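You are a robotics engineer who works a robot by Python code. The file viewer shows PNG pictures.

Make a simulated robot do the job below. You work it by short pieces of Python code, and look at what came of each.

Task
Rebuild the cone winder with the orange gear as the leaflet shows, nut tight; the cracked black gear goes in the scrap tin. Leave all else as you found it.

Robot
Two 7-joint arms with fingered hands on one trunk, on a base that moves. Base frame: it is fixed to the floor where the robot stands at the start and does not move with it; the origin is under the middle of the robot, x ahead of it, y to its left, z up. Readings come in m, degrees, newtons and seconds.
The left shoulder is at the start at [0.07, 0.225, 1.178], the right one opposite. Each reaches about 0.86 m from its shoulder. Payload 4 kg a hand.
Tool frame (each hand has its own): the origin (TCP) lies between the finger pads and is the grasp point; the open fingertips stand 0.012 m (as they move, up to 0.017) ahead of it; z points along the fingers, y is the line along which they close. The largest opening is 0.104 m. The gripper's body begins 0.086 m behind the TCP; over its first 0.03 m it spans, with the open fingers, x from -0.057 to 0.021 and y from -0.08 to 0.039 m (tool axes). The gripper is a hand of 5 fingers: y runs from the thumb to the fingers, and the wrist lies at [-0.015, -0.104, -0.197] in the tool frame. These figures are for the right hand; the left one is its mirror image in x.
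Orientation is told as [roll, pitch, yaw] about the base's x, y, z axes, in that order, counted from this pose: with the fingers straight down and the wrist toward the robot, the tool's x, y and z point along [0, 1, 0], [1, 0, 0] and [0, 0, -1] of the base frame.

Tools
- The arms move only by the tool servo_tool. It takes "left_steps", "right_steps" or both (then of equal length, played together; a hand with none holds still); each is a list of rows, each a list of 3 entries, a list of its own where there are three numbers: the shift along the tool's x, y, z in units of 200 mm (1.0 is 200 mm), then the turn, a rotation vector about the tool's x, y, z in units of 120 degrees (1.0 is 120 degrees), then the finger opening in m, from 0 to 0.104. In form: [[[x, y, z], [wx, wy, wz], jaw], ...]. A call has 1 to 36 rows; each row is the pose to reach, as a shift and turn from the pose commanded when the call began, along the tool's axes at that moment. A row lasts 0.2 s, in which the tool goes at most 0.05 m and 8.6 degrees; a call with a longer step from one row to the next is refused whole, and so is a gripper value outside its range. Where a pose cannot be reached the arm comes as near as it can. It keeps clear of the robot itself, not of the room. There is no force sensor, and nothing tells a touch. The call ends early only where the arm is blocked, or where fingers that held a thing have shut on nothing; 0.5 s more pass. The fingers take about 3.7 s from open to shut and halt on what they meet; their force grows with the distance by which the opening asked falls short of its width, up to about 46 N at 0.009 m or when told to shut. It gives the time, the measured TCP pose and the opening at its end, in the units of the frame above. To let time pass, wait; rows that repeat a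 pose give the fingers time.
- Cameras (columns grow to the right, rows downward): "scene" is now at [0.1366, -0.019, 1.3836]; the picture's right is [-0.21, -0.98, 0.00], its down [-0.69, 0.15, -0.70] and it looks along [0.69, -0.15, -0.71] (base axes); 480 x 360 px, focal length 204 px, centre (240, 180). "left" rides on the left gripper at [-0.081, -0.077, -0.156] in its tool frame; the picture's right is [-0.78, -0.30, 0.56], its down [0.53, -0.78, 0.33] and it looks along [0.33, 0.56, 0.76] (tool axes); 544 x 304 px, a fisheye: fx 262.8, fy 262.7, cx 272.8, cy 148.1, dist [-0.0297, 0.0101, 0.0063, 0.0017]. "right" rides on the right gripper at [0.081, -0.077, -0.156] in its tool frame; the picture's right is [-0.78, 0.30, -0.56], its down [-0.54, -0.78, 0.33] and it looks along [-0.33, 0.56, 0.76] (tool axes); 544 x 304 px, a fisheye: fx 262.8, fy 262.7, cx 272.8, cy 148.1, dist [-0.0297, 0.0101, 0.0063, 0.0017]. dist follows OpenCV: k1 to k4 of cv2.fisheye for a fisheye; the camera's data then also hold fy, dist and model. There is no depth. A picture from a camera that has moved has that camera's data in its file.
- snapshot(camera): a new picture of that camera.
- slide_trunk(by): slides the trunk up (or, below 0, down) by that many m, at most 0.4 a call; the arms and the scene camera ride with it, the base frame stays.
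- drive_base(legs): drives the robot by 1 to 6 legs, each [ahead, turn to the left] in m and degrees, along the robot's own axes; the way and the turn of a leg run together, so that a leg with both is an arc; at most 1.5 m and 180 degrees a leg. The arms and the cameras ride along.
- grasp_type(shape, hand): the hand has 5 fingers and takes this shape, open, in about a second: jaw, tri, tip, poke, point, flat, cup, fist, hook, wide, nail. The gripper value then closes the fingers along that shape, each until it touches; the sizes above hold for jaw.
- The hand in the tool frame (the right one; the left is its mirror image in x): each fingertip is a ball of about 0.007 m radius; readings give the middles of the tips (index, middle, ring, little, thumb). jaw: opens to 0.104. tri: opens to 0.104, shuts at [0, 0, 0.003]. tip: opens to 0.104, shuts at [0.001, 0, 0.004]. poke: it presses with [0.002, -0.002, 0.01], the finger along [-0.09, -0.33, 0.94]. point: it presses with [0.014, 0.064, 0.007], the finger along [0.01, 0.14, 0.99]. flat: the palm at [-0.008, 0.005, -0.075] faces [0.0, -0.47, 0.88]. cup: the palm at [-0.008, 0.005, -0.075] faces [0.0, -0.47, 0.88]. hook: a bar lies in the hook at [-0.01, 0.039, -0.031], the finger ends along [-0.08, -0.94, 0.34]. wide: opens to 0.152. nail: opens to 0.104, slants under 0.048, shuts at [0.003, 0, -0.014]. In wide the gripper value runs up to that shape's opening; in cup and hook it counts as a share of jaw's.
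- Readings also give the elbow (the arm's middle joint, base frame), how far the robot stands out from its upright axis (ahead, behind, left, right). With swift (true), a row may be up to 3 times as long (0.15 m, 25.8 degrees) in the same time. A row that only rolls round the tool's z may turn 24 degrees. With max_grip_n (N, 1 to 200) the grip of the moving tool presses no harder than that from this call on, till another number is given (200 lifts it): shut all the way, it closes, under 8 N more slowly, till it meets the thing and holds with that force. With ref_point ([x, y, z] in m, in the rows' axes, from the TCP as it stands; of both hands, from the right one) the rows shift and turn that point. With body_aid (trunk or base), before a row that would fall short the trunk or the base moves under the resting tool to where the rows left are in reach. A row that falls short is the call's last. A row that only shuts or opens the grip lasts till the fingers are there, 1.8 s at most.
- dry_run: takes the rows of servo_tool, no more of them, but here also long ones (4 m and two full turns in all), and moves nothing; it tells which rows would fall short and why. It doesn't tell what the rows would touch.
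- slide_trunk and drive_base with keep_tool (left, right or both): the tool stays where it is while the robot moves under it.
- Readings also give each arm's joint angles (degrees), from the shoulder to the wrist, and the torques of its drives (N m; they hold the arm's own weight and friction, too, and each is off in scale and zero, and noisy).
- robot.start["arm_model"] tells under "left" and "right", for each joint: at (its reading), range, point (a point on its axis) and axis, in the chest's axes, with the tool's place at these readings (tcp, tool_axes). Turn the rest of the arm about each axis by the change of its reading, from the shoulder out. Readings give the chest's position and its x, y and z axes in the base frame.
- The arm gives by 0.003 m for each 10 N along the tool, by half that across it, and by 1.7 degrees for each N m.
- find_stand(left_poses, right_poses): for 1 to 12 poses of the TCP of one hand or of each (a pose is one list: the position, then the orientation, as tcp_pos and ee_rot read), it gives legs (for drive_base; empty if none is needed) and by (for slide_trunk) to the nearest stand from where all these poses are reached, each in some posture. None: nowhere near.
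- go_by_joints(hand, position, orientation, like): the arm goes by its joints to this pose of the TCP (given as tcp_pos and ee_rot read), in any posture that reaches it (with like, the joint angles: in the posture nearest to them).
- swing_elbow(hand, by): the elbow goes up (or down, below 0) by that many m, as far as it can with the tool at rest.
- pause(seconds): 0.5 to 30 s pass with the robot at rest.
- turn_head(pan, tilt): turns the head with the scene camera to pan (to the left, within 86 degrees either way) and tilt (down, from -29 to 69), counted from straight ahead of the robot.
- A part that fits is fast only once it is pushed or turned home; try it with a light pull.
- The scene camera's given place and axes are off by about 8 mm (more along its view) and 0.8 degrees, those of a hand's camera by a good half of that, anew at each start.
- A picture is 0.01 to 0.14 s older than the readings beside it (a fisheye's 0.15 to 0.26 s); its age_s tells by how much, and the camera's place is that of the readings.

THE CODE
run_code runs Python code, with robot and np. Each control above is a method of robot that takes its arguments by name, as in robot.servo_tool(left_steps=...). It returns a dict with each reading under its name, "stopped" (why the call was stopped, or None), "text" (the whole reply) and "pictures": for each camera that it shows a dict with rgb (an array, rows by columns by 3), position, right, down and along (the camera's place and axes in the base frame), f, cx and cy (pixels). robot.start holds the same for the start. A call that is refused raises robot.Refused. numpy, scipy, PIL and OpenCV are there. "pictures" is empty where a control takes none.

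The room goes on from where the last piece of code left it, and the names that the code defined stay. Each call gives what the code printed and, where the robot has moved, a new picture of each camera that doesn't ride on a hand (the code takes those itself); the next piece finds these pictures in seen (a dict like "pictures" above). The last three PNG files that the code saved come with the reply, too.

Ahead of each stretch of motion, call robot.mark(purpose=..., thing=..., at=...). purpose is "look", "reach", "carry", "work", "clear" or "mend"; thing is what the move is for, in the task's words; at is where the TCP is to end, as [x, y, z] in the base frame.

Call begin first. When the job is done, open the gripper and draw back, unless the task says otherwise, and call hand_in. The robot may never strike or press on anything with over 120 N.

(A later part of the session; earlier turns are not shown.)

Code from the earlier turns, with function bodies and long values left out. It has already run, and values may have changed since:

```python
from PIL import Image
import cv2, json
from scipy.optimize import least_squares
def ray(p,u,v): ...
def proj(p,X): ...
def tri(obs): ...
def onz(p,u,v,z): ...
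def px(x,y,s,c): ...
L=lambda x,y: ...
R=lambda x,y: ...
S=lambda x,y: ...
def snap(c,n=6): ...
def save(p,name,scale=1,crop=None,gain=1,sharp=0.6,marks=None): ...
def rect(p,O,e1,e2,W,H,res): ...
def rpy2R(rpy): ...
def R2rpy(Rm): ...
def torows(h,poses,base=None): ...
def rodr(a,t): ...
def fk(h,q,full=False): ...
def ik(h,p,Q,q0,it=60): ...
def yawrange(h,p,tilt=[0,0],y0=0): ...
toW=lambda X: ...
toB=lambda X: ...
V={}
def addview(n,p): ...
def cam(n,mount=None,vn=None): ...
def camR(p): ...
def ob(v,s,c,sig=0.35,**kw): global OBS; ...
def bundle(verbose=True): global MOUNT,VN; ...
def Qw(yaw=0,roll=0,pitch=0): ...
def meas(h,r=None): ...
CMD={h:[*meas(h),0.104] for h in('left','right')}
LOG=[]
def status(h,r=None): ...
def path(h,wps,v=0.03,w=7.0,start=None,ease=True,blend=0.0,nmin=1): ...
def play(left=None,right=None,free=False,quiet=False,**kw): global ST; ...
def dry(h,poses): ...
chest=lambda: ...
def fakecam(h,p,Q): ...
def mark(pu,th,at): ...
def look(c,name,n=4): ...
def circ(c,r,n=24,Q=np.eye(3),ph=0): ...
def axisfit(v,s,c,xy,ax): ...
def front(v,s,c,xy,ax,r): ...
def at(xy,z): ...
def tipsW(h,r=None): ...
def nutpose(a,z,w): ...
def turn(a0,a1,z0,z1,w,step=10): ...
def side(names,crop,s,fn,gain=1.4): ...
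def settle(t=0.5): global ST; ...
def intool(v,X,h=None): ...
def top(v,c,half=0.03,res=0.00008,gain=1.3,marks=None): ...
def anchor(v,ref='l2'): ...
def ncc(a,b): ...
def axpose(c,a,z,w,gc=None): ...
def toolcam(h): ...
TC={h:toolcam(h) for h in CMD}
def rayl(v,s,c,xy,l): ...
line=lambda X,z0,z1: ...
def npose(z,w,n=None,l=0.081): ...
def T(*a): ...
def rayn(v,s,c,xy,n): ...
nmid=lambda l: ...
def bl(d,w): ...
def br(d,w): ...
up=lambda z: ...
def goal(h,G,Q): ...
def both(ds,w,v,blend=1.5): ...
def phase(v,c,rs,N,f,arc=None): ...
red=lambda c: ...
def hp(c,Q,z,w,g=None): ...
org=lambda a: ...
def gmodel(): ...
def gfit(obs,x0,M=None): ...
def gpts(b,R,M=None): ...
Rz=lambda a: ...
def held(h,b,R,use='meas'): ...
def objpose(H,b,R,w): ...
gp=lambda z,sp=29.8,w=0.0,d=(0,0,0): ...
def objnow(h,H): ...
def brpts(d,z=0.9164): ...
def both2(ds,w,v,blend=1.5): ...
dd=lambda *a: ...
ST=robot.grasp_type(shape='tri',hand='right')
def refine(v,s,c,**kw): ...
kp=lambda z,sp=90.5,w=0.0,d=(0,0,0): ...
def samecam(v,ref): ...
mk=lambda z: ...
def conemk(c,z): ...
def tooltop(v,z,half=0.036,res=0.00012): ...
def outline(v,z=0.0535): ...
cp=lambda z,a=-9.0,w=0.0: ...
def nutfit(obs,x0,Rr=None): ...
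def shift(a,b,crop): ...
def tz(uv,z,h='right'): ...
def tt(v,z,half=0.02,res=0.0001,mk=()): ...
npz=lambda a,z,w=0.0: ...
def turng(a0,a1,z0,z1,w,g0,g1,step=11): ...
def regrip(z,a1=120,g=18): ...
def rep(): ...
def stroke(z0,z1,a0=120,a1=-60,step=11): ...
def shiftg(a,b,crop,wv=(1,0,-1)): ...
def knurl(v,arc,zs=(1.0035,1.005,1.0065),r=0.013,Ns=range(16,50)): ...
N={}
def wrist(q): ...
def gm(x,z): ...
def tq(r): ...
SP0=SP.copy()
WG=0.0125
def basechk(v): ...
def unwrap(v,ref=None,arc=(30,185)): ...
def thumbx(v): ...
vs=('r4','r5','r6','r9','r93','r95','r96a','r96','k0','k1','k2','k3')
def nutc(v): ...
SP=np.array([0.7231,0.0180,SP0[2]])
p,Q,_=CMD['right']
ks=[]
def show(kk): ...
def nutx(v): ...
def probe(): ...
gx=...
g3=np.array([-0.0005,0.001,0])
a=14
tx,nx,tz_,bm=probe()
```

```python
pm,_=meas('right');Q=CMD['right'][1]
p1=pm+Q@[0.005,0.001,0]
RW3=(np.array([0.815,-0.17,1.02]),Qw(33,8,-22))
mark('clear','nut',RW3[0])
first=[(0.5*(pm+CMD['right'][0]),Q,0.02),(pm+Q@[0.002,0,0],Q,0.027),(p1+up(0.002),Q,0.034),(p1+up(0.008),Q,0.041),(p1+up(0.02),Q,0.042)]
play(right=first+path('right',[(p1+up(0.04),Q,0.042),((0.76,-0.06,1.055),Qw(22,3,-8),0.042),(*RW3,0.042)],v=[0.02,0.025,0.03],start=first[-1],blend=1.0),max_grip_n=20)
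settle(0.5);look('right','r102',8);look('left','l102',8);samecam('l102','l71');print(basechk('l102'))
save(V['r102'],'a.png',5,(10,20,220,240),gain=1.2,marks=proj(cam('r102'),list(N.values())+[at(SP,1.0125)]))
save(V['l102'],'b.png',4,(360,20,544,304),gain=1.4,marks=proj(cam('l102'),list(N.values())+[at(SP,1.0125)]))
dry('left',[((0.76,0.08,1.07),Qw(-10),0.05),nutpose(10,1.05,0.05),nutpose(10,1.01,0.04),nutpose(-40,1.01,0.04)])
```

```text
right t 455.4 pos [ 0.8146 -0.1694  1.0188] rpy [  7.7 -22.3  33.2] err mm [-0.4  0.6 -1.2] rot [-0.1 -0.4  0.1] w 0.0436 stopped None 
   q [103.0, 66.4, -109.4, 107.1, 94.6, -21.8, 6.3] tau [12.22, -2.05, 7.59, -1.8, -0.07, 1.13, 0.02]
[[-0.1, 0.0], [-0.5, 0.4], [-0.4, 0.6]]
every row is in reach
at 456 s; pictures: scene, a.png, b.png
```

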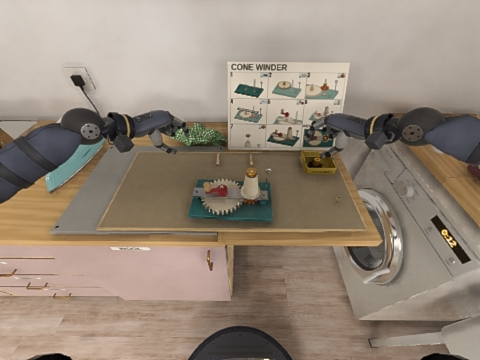

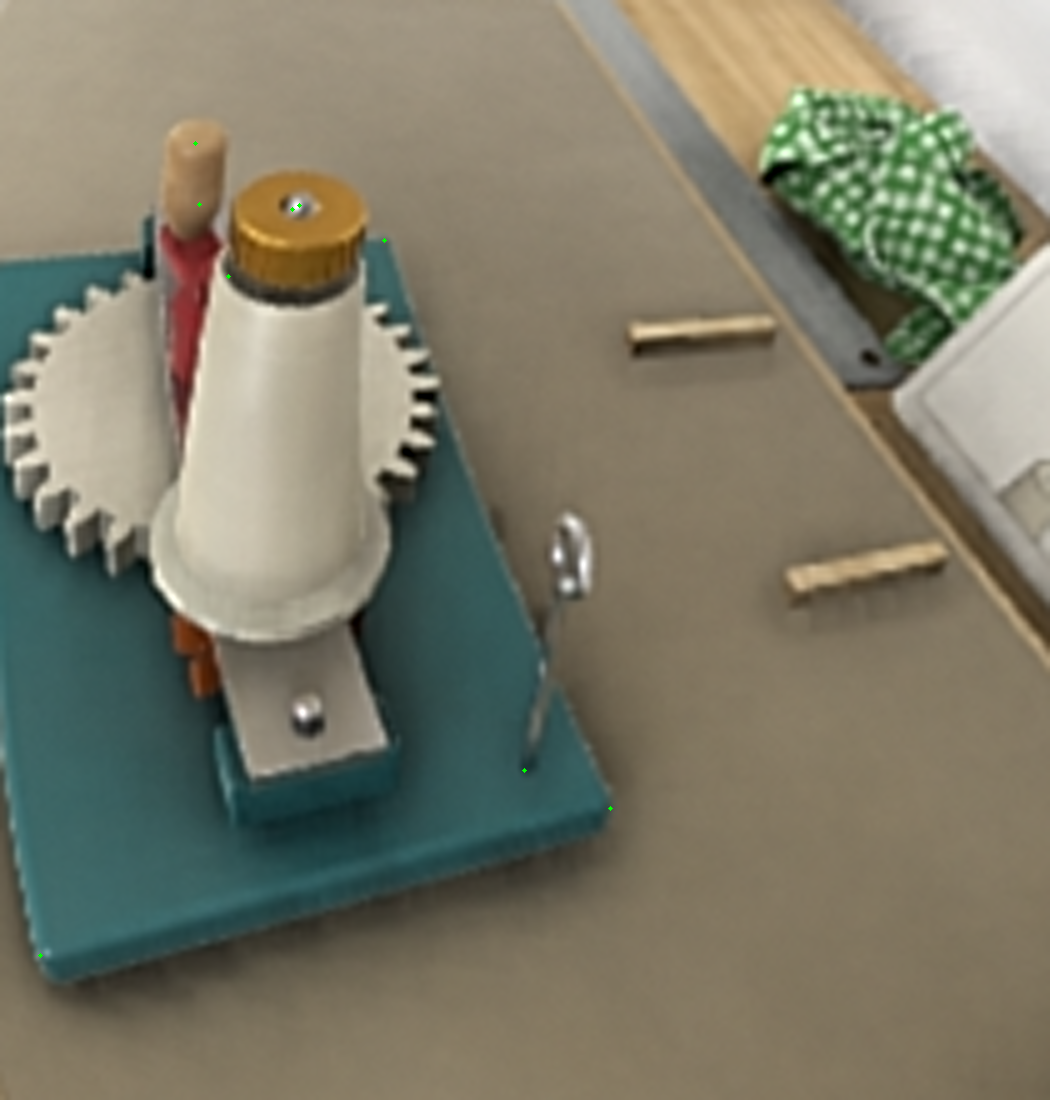

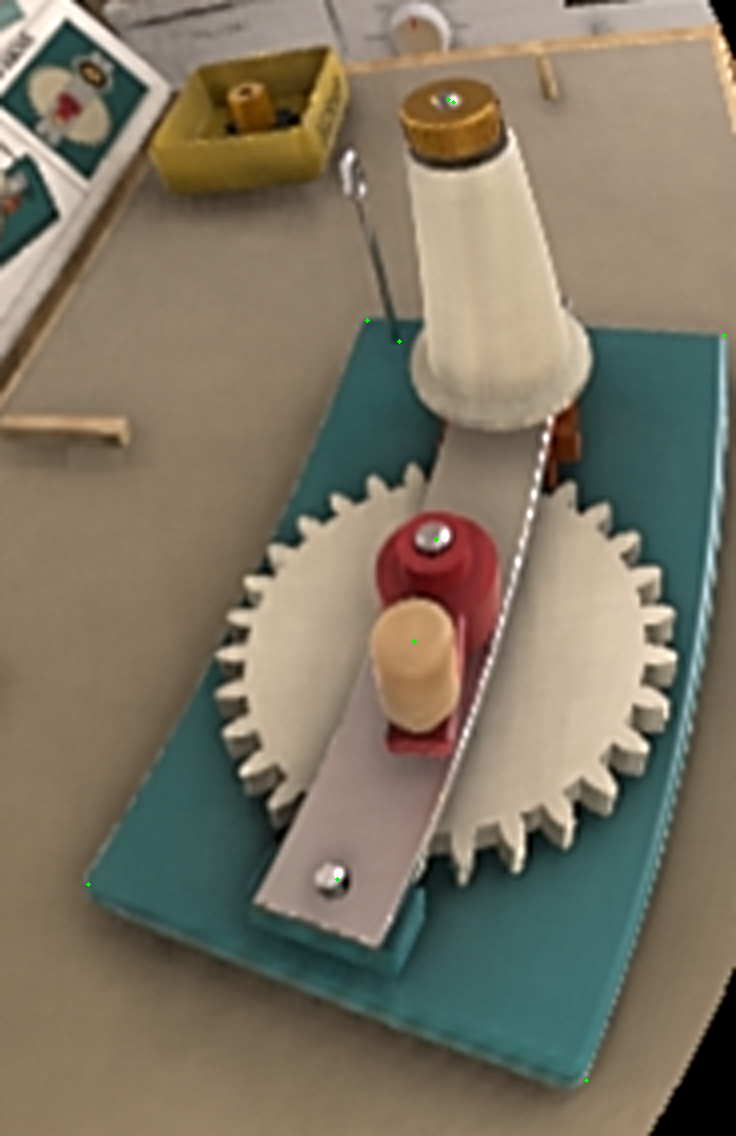

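```python
def elev(v,c):
    cm=cam(v);d=at(c,0)-at(cm['position'],0);d/=np.linalg.norm(d);w=np.array([d[1],-d[0],0])
    return rect(cm,at(c,1.025)-0.022*w,w,np.array([0,0,-1.]),0.044-1e-9,0.045-1e-9,0.0001).astype(np.float32)
E={v:elev(v,c) for v,c in(('l2',SP0),('l3',SP0),('l99',SP),('l101',SP),('l102',SP))}
for v,e in E.items():
    p=e[:,190:250].mean(1);b=p[:,2];r=p[:,0]-p[:,2]
    def edge(x,a0,a1,sg): d=np.clip(sg*np.gradient(x)[a0:a1],0,None);d=np.clip(d-0.4*d.max(),0,None);return (a0+(d*np.arange(len(d))).sum()/d.sum())*0.1
    ce=edge(b,290,360,1);print(v,'far top edge',round(ce-edge(r,50,110,1),2),'bottom edge',round(ce-edge(r,250,320,-1),2))
mark('reach','nut',nutpose(5,1.0105,0)[0])
play(left=path('left',[((0.775,0.11,1.062),Qw(-15,-2,-12),0.05),nutpose(5,1.062,0.05)],v=0.025,w=6,blend=1.2),quiet=True)
ST=robot.grasp_type(shape='tri',hand='left');CMD['left'][2]=0.104
play(left=path('left',[nutpose(5,1.0098,0.042)],v=0.008))
settle(0.8);look('right','r103',12);look('left','l103',8);samecam('r103','r102');status('left')
def tooltopL(v,z,half=0.036,res=0.00012):
    c=dict(TC['left']);c['rgb']=V[v]['rgb']
    return rect(c,np.array([half,half,z]),np.array([-1.,0,0]),np.array([0,-1.,0]),2*half-1e-9,2*half-1e-9,res)
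def ttL(v,z=0.0,half=0.033,res=0.0002):
    im=np.ascontiguousarray(np.clip(tooltopL(v,z,half,res)*1.4,0,255).astype(np.uint8))
    for r in(0.013,): cv2.circle(im,(int(half/res),int((half-0.001)/res)),int(r/res),(0,255,0),1)
    return cv2.putText(im,v,(5,20),0,0.7,(255,0,0),2)
Image.fromarray(ttL('l103',0.0,0.04,0.0001)).save('a.png')
save(V['r103'],'b.png',8,(15,10,135,110),gain=1.2)
```

```text
l2 far top edge 25.29 bottom edge 3.74
l3 far top edge 25.28 bottom edge 3.75
l99 far top edge 25.14 bottom edge 3.88
l101 far top edge 24.93 bottom edge 3.55
l102 far top edge 24.85 bottom edge 3.59
left t 462.1 pos [0.7219 0.0172 1.0105] rpy [-0.3  0.2  5.1] err mm [-0.2 -0.7  0.7] rot [-0.3  0.2  0.1] w 0.042 stopped None 
   q [90.5, 15.0, -84.9, 109.7, 55.3, -99.6, 95.0] tau [15.83, -0.5, 7.49, 1.71, -0.92, 0.3, 0.06]
left t 462.9 pos [0.7221 0.0173 1.0104] rpy [-0.3  0.2  5.1] err mm [-0.  -0.6  0.6] rot [-0.3  0.2  0.1] w 0.0402 stopped None 
   q [90.5, 15.0, -84.9, 109.7, 55.3, -99.5, 95.0] tau [16.22, -0.65, 7.62, 1.6, -0.84, 0.2, 0.11]
at 463 s; pictures: scene, a.png, b.png
```

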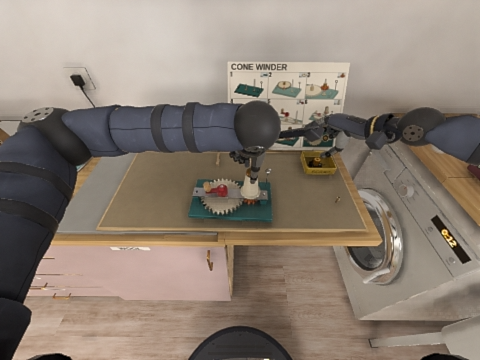

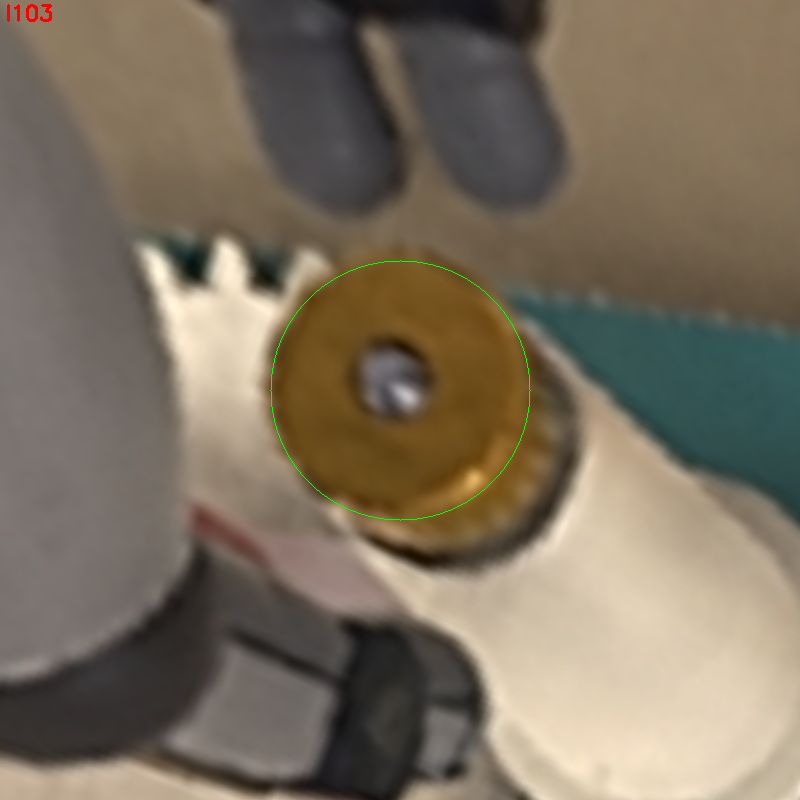

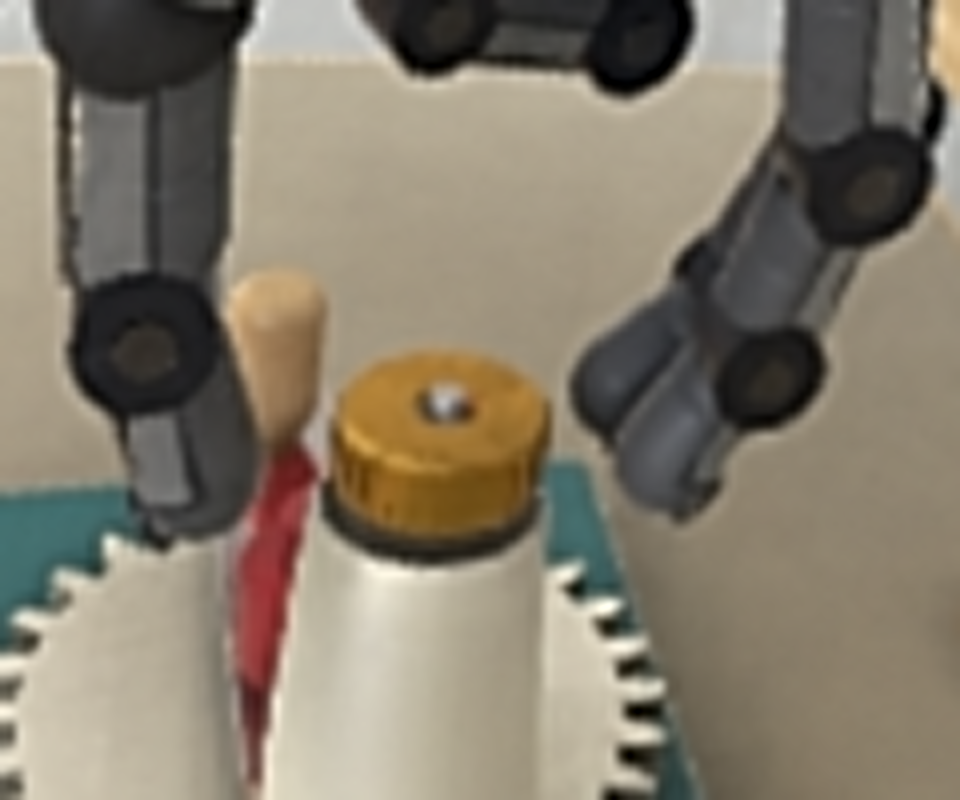

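```python
AM=robot.start['arm_model']['left']
rows=[l[1] for l in LOG if 'left_joint torques' in l[1]]
Z=[wrist(r['left_joint angles']) for r in rows];TAU=np.array([r['left_joint torques'] for r in rows])
key=[tuple(np.round(np.array(r['left_joint angles'])/6)) for r in rows];wt=np.array([min(1,np.sqrt(4/key.count(k))) for k in key])
s=least_squares(lambda x:np.r_[np.concatenate([w*(gm(x,z)-t[4:])/[.15,.15,.06] for z,t,w in zip(Z,TAU,wt)]),(x[6:8]-1)/0.05],np.r_[0,0.8,1,0,0,0,1,1],loss='soft_l1');xgL=s.x;print(xgL)
def tqL(r):
    z=wrist(r['left_joint angles']);d=np.array(r['left_joint torques'][4:])-gm(xgL,z)
    A=np.array([np.r_[np.cross(z[0][j],np.array([0,0.001,0.004])-z[1][j]),z[0][j][2]] for j in(4,5,6)])/np.array([.15,.15,.05])[:,None]
    A=np.r_[A,np.diag([1/6,1/6,1/3,1/2])];return np.linalg.lstsq(A,np.r_[d/[.15,.15,.05],0,0,0,0],rcond=None)[0]
def repL():
    p,Q=meas('left');f=np.array(ST['left_fingertips'])[[0,1,4]]*1e3
    print('t',ST['clock'],'yaw',R2rpy(Q)[2].round(1),'z',p[2].round(4),'err',((p-CMD['left'][0])*1e3).round(1),'w',ST['left_width'],'tips xy',f[:,:2].round(1).tolist(),'wrench',tqL(ST).round(2))
repL()
mark('work','nut',nutpose(-30,1.0098,0)[0])
p,Q,_=CMD['left'];play(left=[(p,Q,WG)],max_grip_n=20,quiet=True);repL()
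look('left','n0',2);look('right','rn0',4);samecam('rn0','r102')
play(left=turn(5,-30,1.0098,1.0098,WG,8),quiet=True);repL()
look('left','n1',4);look('right','rn1',10);samecam('rn1','r102')
Image.fromarray(np.concatenate([ttL('n0'),ttL('n1'),tt('r5',0.0,0.033,0.0002,mk=(0.013,))[:,::-1]],1)).save('a.png')
side(['r103','rn0','rn1'],(40,35,100,95),8,'b.png',1.3)
```

```text
[0.0177 0.7991 0.9382 0.0068 0.2917 0.117  0.9931 0.9992]
t 462.9 yaw 5.1 z 1.0104 err [-0.  -0.6  0.6] w 0.0402 tips xy [[-9.0, 27.8], [8.0, 27.9], [0.6, -28.8]] wrench [ 0.02  0.31 -0.04 -0.  ]
t 464.0 yaw 5.1 z 1.0105 err [-0.4 -0.6  0.7] w 0.0216 tips xy [[-8.0, 17.3], [9.3, 18.5], [-0.1, -17.0]] wrench [-0.3   0.99 -0.13 -0.04]
t 465.7 yaw -30.0 z 1.0108 err [-0.9 -1.3  1. ] w 0.0201 tips xy [[-7.6, 16.4], [9.2, 15.7], [-4.9, -16.5]] wrench [ 1.11  3.09 -0.38  0.17]
at 466 s; pictures: scene, a.png, b.png
```

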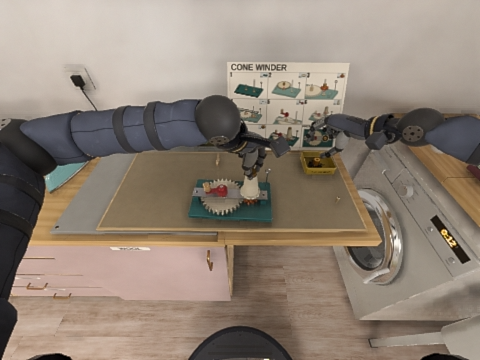

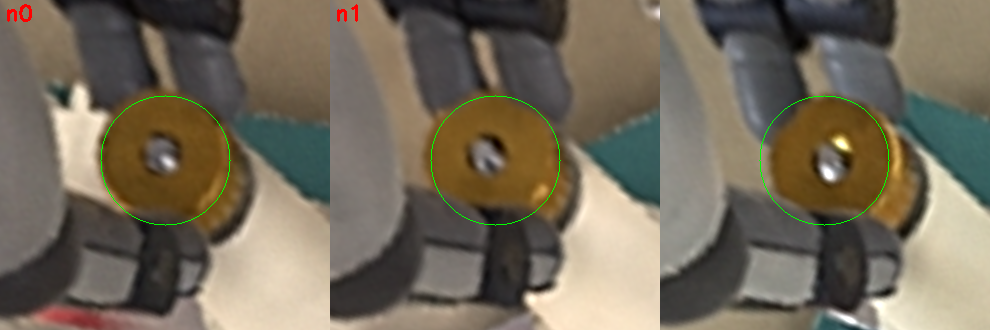

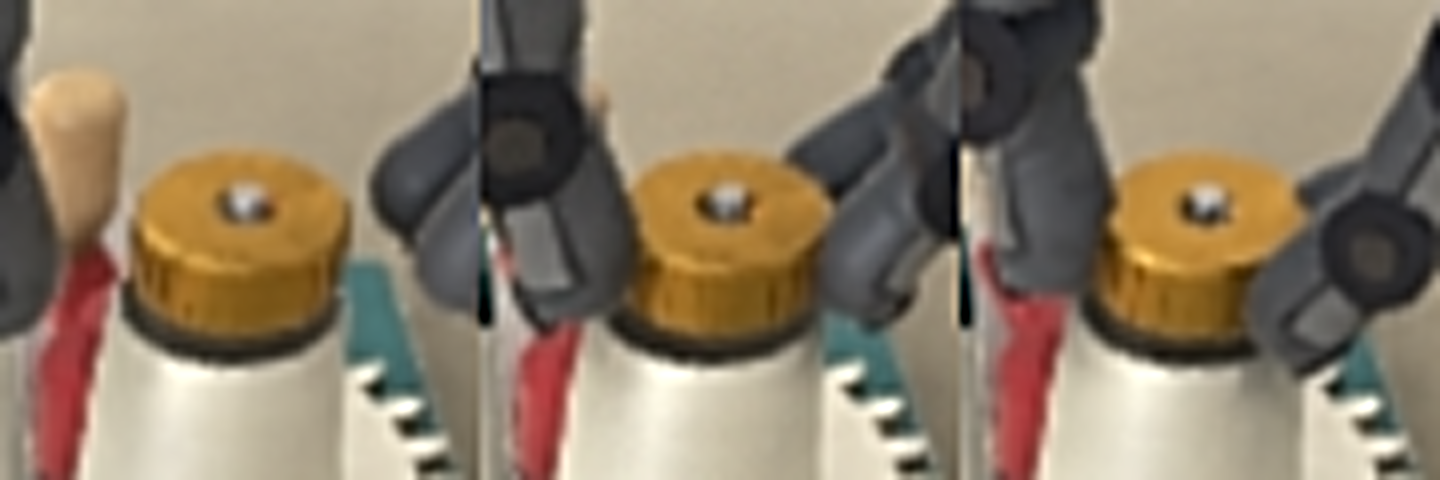

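```python
play(left=[nutpose(-34,1.0098,WG),nutpose(-37,1.0098,WG)],quiet=True);repL()
look('left','n2',4);look('right','rn2',10);samecam('rn2','r102')
Image.fromarray(np.concatenate([ttL('n1'),ttL('n2')],1)).save('a.png')
prof={}
for v in('r102','r103','rn0','rn1','rn2'):
    sh=shiftg('r103',v,(60,49,76,66))[0];g=V[v]['rgb'].astype(np.float32)[...,:2].sum(2)
    X,Y=np.meshgrid(np.arange(56,84,0.04)+sh[0],np.arange(66,79,0.04)+sh[1]);im=cv2.remap(g,X.astype(np.float32),Y.astype(np.float32),cv2.INTER_LANCZOS4)
    im=im/cv2.GaussianBlur(im,(0,0),sigmaX=45,sigmaY=1)-1;prof[v]=im;p=im[110:220,110:430].mean(0);x=np.arange(len(p))*0.04;z=(p*np.hanning(len(p))*np.exp(2j*np.pi*x/3.3)).mean();print(v,sh,round(abs(z),4),'phase deg of nut',round(np.angle(z)/2/np.pi*15,1))
Image.fromarray(np.clip(128+900*np.concatenate([prof[v][60:280] for v in prof],0),0,255).astype(np.uint8)).save('b.png')
```

```text
t 466.7 yaw -36.9 z 1.0105 err [-0.8  0.3  0.7] w 0.0196 tips xy [[-9.4, 15.8], [9.2, 15.7], [2.7, -15.6]] wrench [ 1.18  2.64 -0.32  0.22]
r102 [-0.8  0.5] 0.0011 phase deg of nut 7.3
r103 [0. 0.] 0.003 phase deg of nut 3.7
rn0 [ 0.4 -0.1] 0.0031 phase deg of nut 5.5
rn1 [0.4 0.2] 0.0054 phase deg of nut -3.0
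rn2 [0.8 0.5] 0.0006 phase deg of nut -3.2
at 467 s; pictures: scene, a.png, b.png
```

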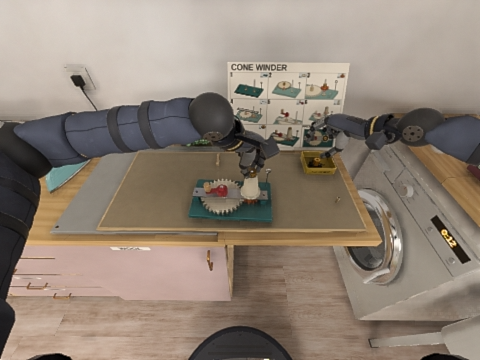

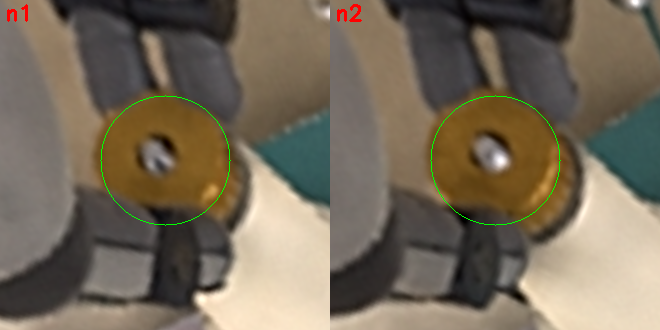

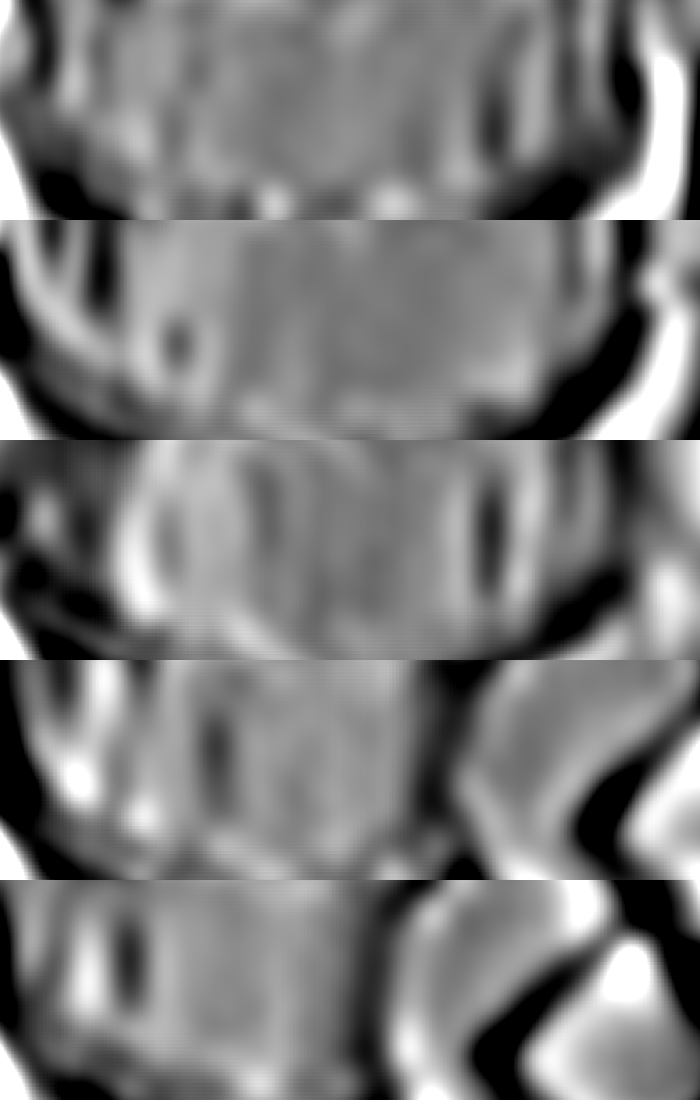

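```python
p,Q,_=CMD['left'];play(left=[(p,Q,0.04)],quiet=True);repL()
settle(0.5);repL()
look('left','n3',8);look('right','rn3',16);samecam('rn3','r102')
def kn(vs_,fn='b.png'):
    out=[]
    for v in vs_:
        sh=shiftg('r103',v,(60,49,76,66))[0];g=V[v]['rgb'].astype(np.float32)[...,:2].sum(2)
        X,Y=np.meshgrid(np.arange(56,84,0.04)+sh[0],np.arange(68.4,77.2,0.06)+sh[1]);im=cv2.remap(g,X.astype(np.float32),Y.astype(np.float32),cv2.INTER_LANCZOS4)
        im=im/cv2.GaussianBlur(im,(0,0),sigmaX=45,sigmaY=1)-1;print(v,sh)
        out.append(cv2.putText(np.clip(128+900*im,0,255).astype(np.uint8),v,(330,20),0,0.6,255,1))
    Image.fromarray(np.concatenate(out,0)).save(fn)
kn(('r102','r103','rn0','rn1','rn2','rn3'))
side(['r103','rn3'],(45,40,95,90),13,'c.png',1.3)
Image.fromarray(np.concatenate([top(v,at(SP,1.004),0.02,0.00007,gain=1.8) for v in('l103','n3')],1)).save('a.png')
```

```text
t 468.2 yaw -37.0 z 1.0111 err [ 1.5 -0.6  1.3] w 0.0414 tips xy [[-9.9, 27.3], [9.1, 27.2], [-0.4, -28.1]] wrench [ 0.1   0.    0.   -0.03]
t 468.7 yaw -37.0 z 1.011 err [ 1.5 -0.6  1.2] w 0.0418 tips xy [[-9.9, 27.3], [9.1, 27.2], [-0.4, -28.1]] wrench [ 0.16  0.1  -0.01  0.  ]
r102 [-0.8  0.5]
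r103 [0. 0.]
rn0 [ 0.4 -0.1]
rn1 [0.4 0.2]
rn2 [0.8 0.5]
rn3 [0.1 0. ]
at 469 s; pictures: scene, b.png, c.png, a.png
```

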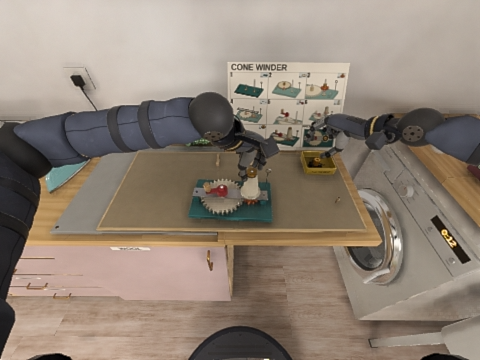

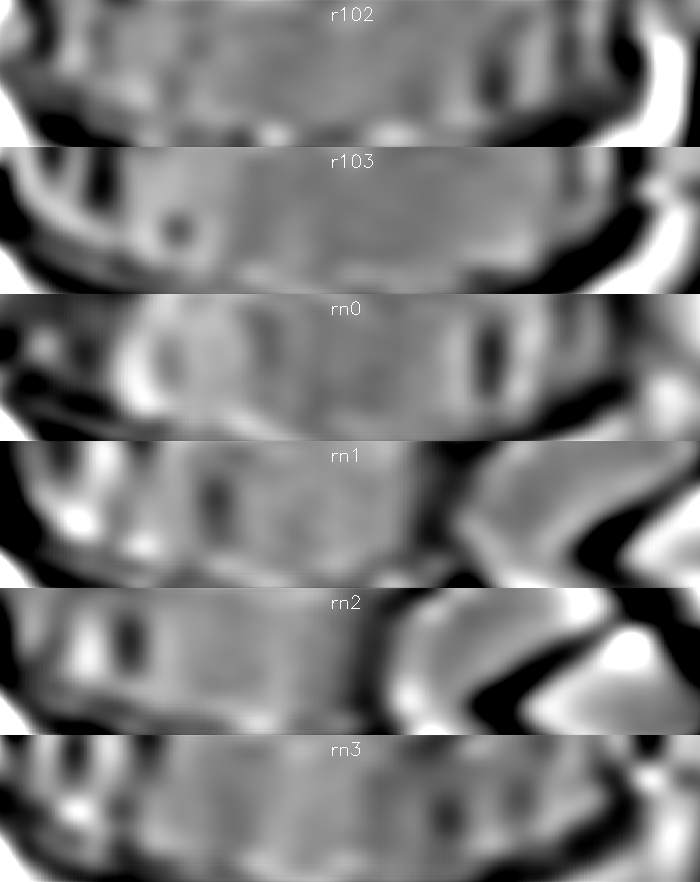

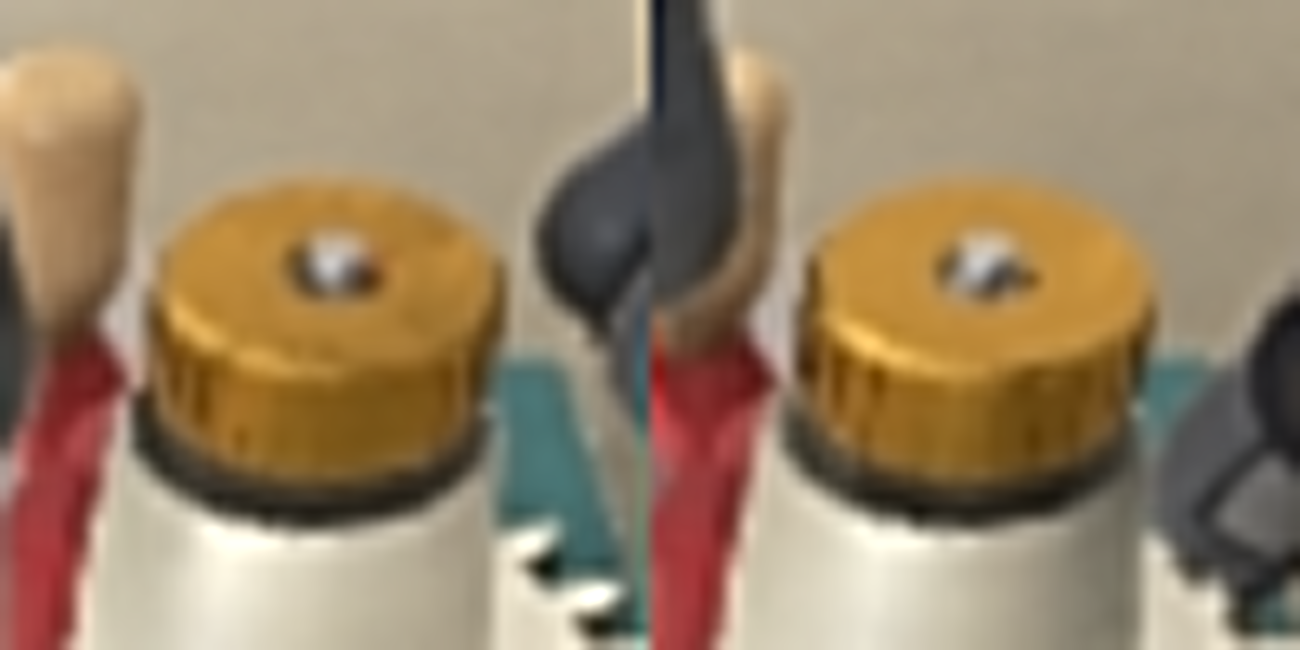

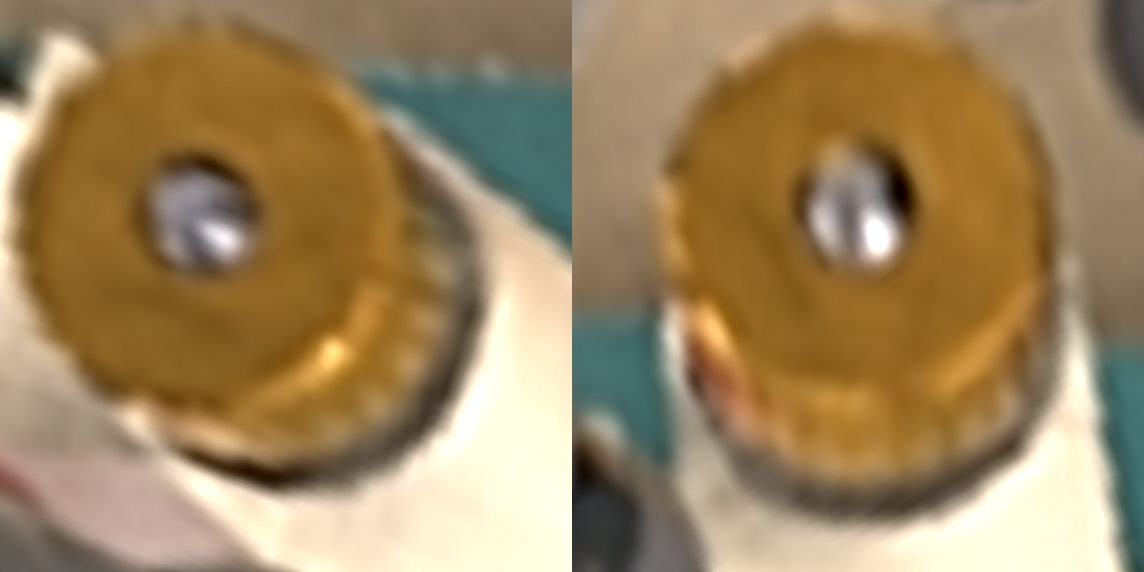

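```python
def nip(a0,a1,g,name,z=1.0096):
    p,Q,_=CMD['left'];ac=R2rpy(Q)[2]
    play(left=turn(ac,a0,p[2],z,0.036,12),quiet=True)
    play(left=[nutpose(a0,z,WG)]*3,max_grip_n=g,quiet=True);repL()
    play(left=turn(a0,a1,z,z,WG,8.4),quiet=True);repL()
    look('left',name+'a',1);look('right','r'+name+'a',4);samecam('r'+name+'a','r102')
    p,Q,_=CMD['left'];play(left=[(p,Q,0.04)],quiet=True);settle(0.5);repL()
    look('left',name,8);look('right','r'+name,16);samecam('r'+name,'r102')
nip(-12,-37,25,'n4')
kn(('r103','rn3','rn4a','rn4'))
side(['rn3','rn4'],(45,40,95,90),13,'c.png',1.3)
Image.fromarray(np.concatenate([ttL('n3',0.006,0.022,0.0001),ttL('n4a',0,0.044,0.0002),ttL('n4',0.006,0.022,0.0001)],1)).save('a.png')
```

```text
t 471.5 yaw -11.8 z 1.0117 err [ 1.8 -1.1  2.1] w 0.0161 tips xy [[-9.7, 14.5], [9.2, 17.2], [-1.2, -17.7]] wrench [-1.17 -2.34  0.29  0.07]
t 473.0 yaw -37.1 z 1.0118 err [-0.5 -0.7  2.2] w 0.0167 tips xy [[-6.8, 14.5], [9.5, 15.8], [-2.6, -16.6]] wrench [ 1.99 -1.28  0.2   0.03]
t 475.0 yaw -37.1 z 1.0107 err [-0.6 -0.7  1.1] w 0.0399 tips xy [[-7.9, 27.5], [9.5, 27.5], [0.6, -27.8]] wrench [ 0.19  0.08 -0.01 -0.01]
r103 [0. 0.]
rn3 [0.1 0. ]
rn4a [ 0.3 -0.3]
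rn4 [0.1 0. ]
at 475 s; pictures: scene, b.png, c.png, a.png
```

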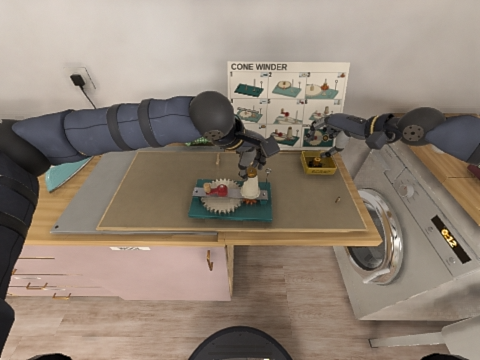

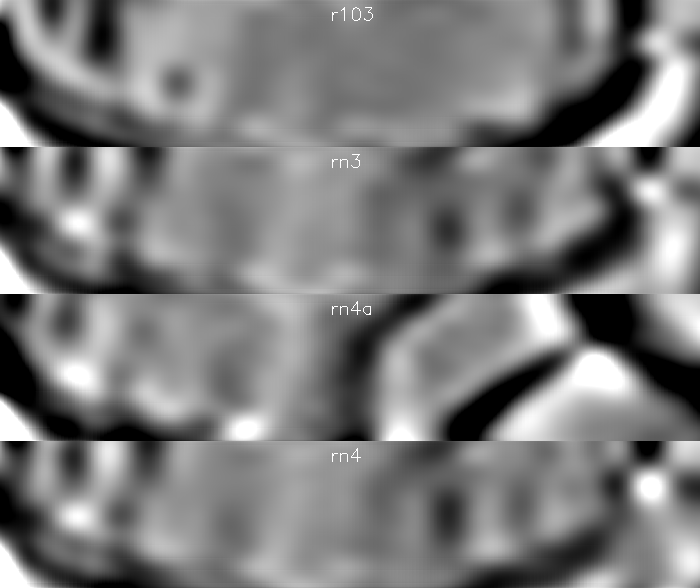

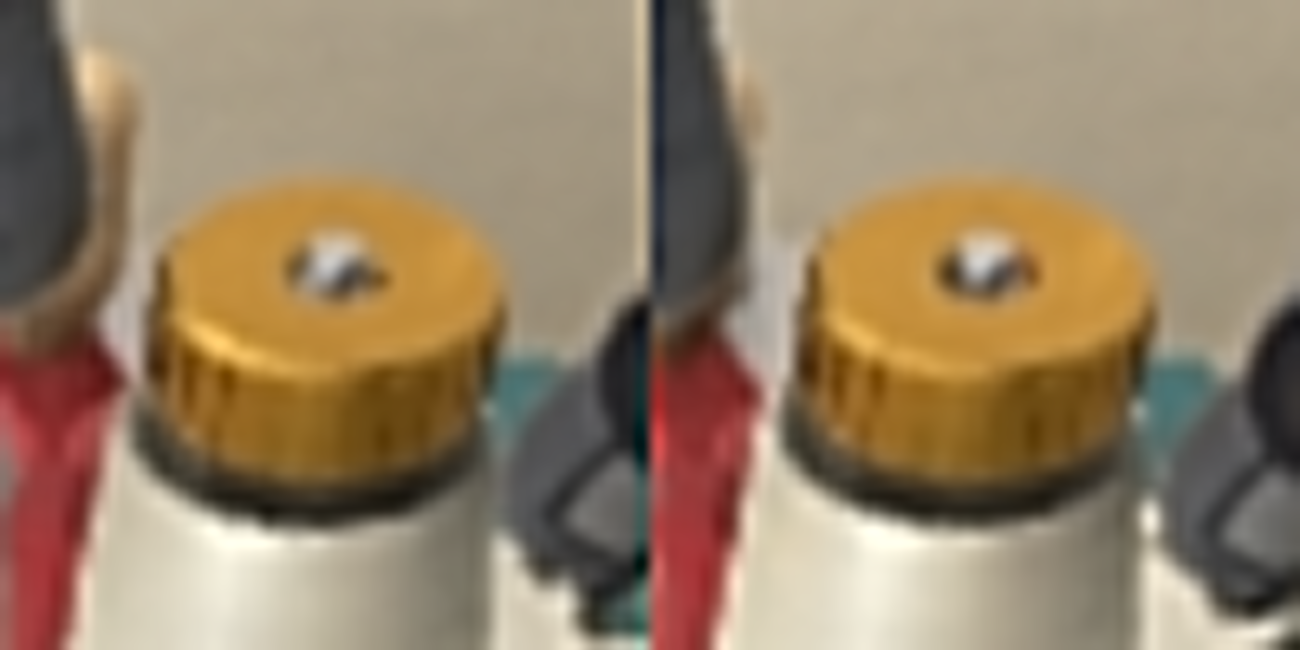

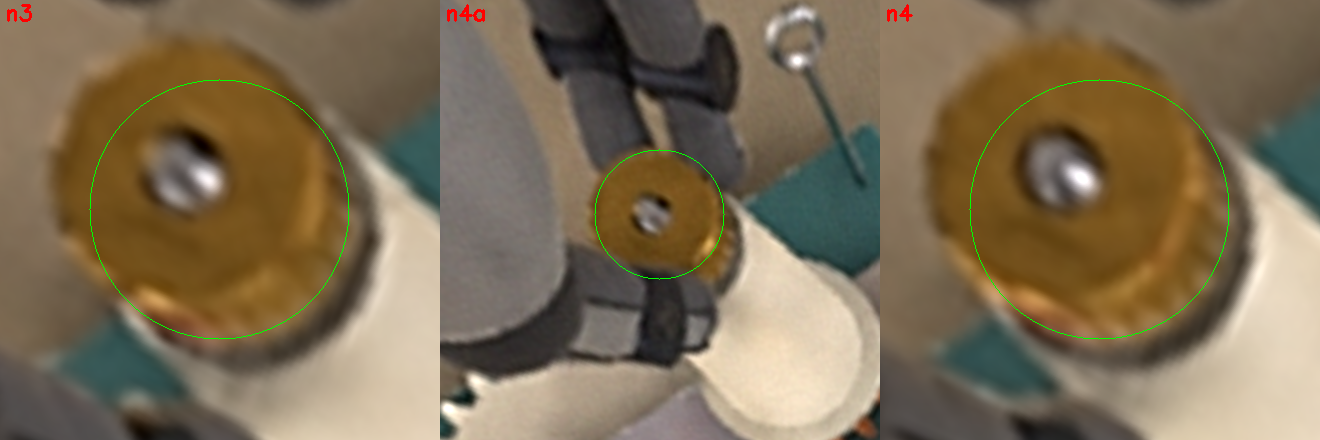

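```python
vs2=('r102','r103','rn0','rn1','rn2','rn3','rn4a','rn4')
def crop_(v,x0,x1,y0,y1,st):
    sh=shiftg('r103',v,(60,49,76,66))[0];X,Y=np.meshgrid(np.arange(x0,x1,st)+sh[0],np.arange(y0,y1,st)+sh[1]);return cv2.remap(V[v]['rgb'].astype(np.float32),X.astype(np.float32),Y.astype(np.float32),cv2.INTER_LANCZOS4)
ims=[]
for v in vs2:
    a_=crop_(v,55,86,51,71,0.09);m=np.median(a_[60:170,80:280],(0,1));ims.append(cv2.putText(np.ascontiguousarray(np.clip(140+(a_-m)*3.5,0,255).astype(np.uint8)),v,(5,20),0,0.6,(255,0,0),2))
Image.fromarray(np.concatenate([np.concatenate(ims[:4],1),np.concatenate(ims[4:],1)],0)).save('a.png')
ims=[]
for v in('l103','n0','n1','n2','n3','n4'):
    a_=tooltopL(v,0.0,0.018,0.00008).astype(np.float32);m=np.median(a_[120:330,120:330],(0,1));ims.append(cv2.putText(np.ascontiguousarray(np.clip(140+(a_-m)*5,0,255).astype(np.uint8)),v,(5,20),0,0.6,(255,0,0),2))
Image.fromarray(np.concatenate([np.concatenate(ims[:3],1),np.concatenate(ims[3:],1)],0)).save('b.png')
for v in vs2: print(v,'nut',shift('r102',v,(62,48,78,58))[0].round(3),'tip',shift('r102',v,(66,56,76,64))[0].round(3),'eye',shift('r102',v,(116,118,133,143))[0].round(3))
```

```text
r102 nut [0. 0.] tip [-0.  0.] eye [-0.  0.]
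r103 nut [ 0.437 -0.506] tip [ 0.823 -0.523] eye [ 0.386 -0.581]
rn0 nut [ 0.346 -0.391] tip [ 0.955 -0.596] eye [ 0.614 -0.577]
rn1 nut [ 0.659 -0.272] tip [ 0.995 -0.389] eye [ 0.796 -0.916]
rn2 nut [ 1.98  -0.087] tip [ 1.151 -0.016] eye [ 0.888 -0.637]
rn3 nut [ 0.711 -0.496] tip [ 0.883 -0.484] eye [ 0.394 -0.571]
rn4a nut [ 0.6   -0.854] tip [ 0.888 -0.904] eye [ 0.201 -1.079]
rn4 nut [ 0.671 -0.521] tip [ 0.92  -0.529] eye [ 0.365 -0.373]
at 475 s; pictures: a.png, b.png
```

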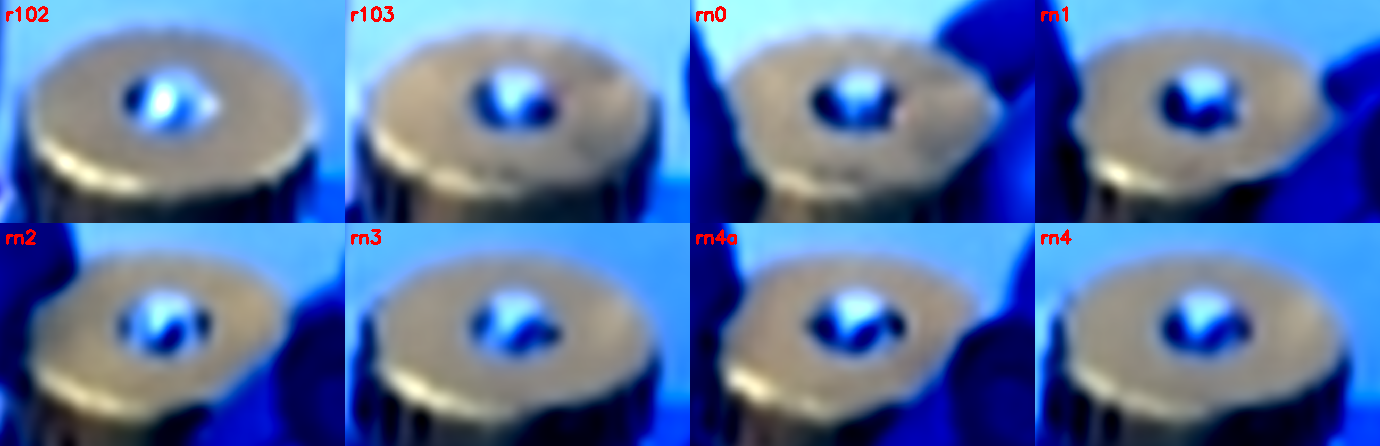

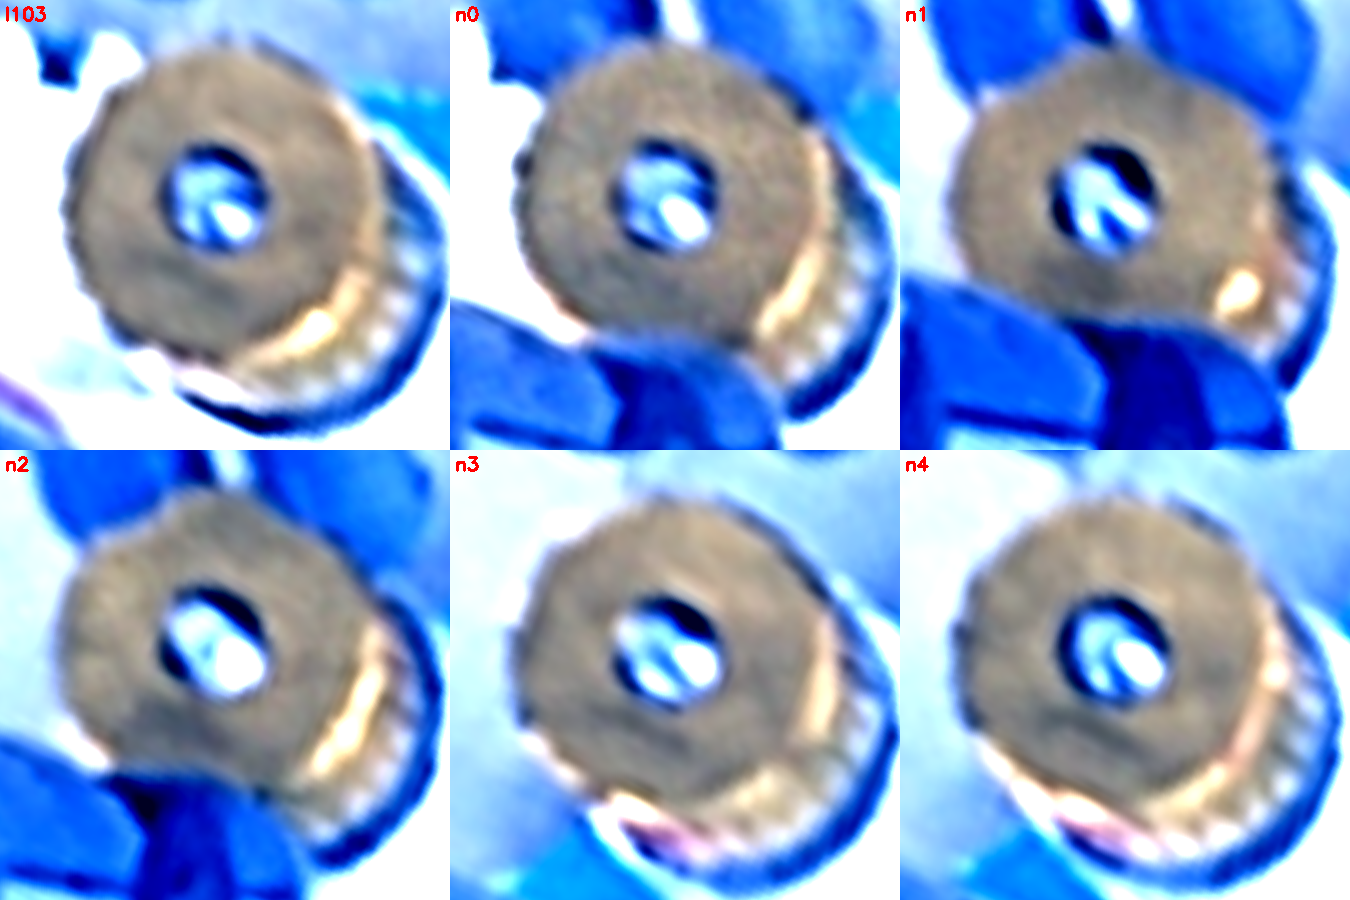

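```python
def nip(a0,a1,g,name,z=1.0108,step=11):
    p,Q,_=CMD['left'];ac=R2rpy(Q)[2]
    play(left=turn(ac,a0,p[2],z,0.036,16),quiet=True)
    play(left=[nutpose(a0,z,WG)]*2,max_grip_n=g,quiet=True);repL()
    play(left=turn(a0,a1,z,z,WG,step),quiet=True);repL()
    look('left',name+'a',1);look('right','r'+name+'a',4);samecam('r'+name+'a','r102')
    p,Q,_=CMD['left'];play(left=[(p,Q,0.04)],quiet=True);settle(0.5);repL()
    look('left',name,8);look('right','r'+name,16);samecam('r'+name,'r102')
def cmp(names):
    kn(['r'+n for n in names])
    ims=[]
    for v in names:
        a_=tooltopL(v,0.0,0.018,0.0001).astype(np.float32);m=np.median(a_[100:260,100:260],(0,1));a_=np.clip(140+(a_-m)*4,0,255).astype(np.uint8)
        b_=cv2.resize(np.clip(crop_('r'+v,53,89,50,86,0.1)*1.4,0,255).astype(np.uint8),a_.shape[1::-1])
        ims.append(cv2.putText(np.ascontiguousarray(np.concatenate([a_,b_],0)),v,(5,20),0,0.6,(255,0,0),2))
        print(v,'nut',shift('rn3','r'+v,(62,48,78,57))[0].round(2),'low edge',shift('rn3','r'+v,(62,73,76,79))[0].round(2),'eye',shiftg('rn3','r'+v,(116,118,133,143),(0,0,1))[0],'pin',shiftg('rn3','r'+v,(64,155,80,170),(0,0,1))[0])
    Image.fromarray(np.concatenate(ims,1)).save('a.png')
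nip(8,-37,22,'n5')
cmp(['n3','n4','n5'])
Image.fromarray(ttL('n5a',0,0.044,0.0002)).save('c.png')
```

```text
t 477.7 yaw 7.8 z 1.011 err [-0.8  0.1  0.2] w 0.0191 tips xy [[-8.2, 15.4], [10.1, 16.8], [1.5, -15.6]] wrench [ 0.06  1.94 -0.25 -0.04]
t 479.4 yaw -37.1 z 1.0121 err [-1.  -1.8  1.3] w 0.0169 tips xy [[-8.7, 14.4], [10.3, 14.8], [-6.9, -14.8]] wrench [ 2.88  0.91 -0.06  0.15]
t 481.4 yaw -36.9 z 1.0108 err [1.2 0.9 0. ] w 0.0419 tips xy [[-9.3, 27.5], [9.5, 27.3], [-0.1, -29.0]] wrench [ 0.12  0.08 -0.01  0.  ]
rn3 [0.1 0. ]
rn4 [0.1 0. ]
rn5 [0.1 0. ]
n3 nut [-0. -0.] low edge [-0.  0.] eye [0. 0.] pin [0. 0.]
n4 nut [-0.04 -0.01] low edge [0.12 0.03] eye [0. 0.] pin [0. 0.]
n5 nut [-0.1  -0.03] low edge [0.05 0.  ] eye [0. 0.] pin [ 0.  -0.1]
at 481 s; pictures: scene, b.png, a.png, c.png
```

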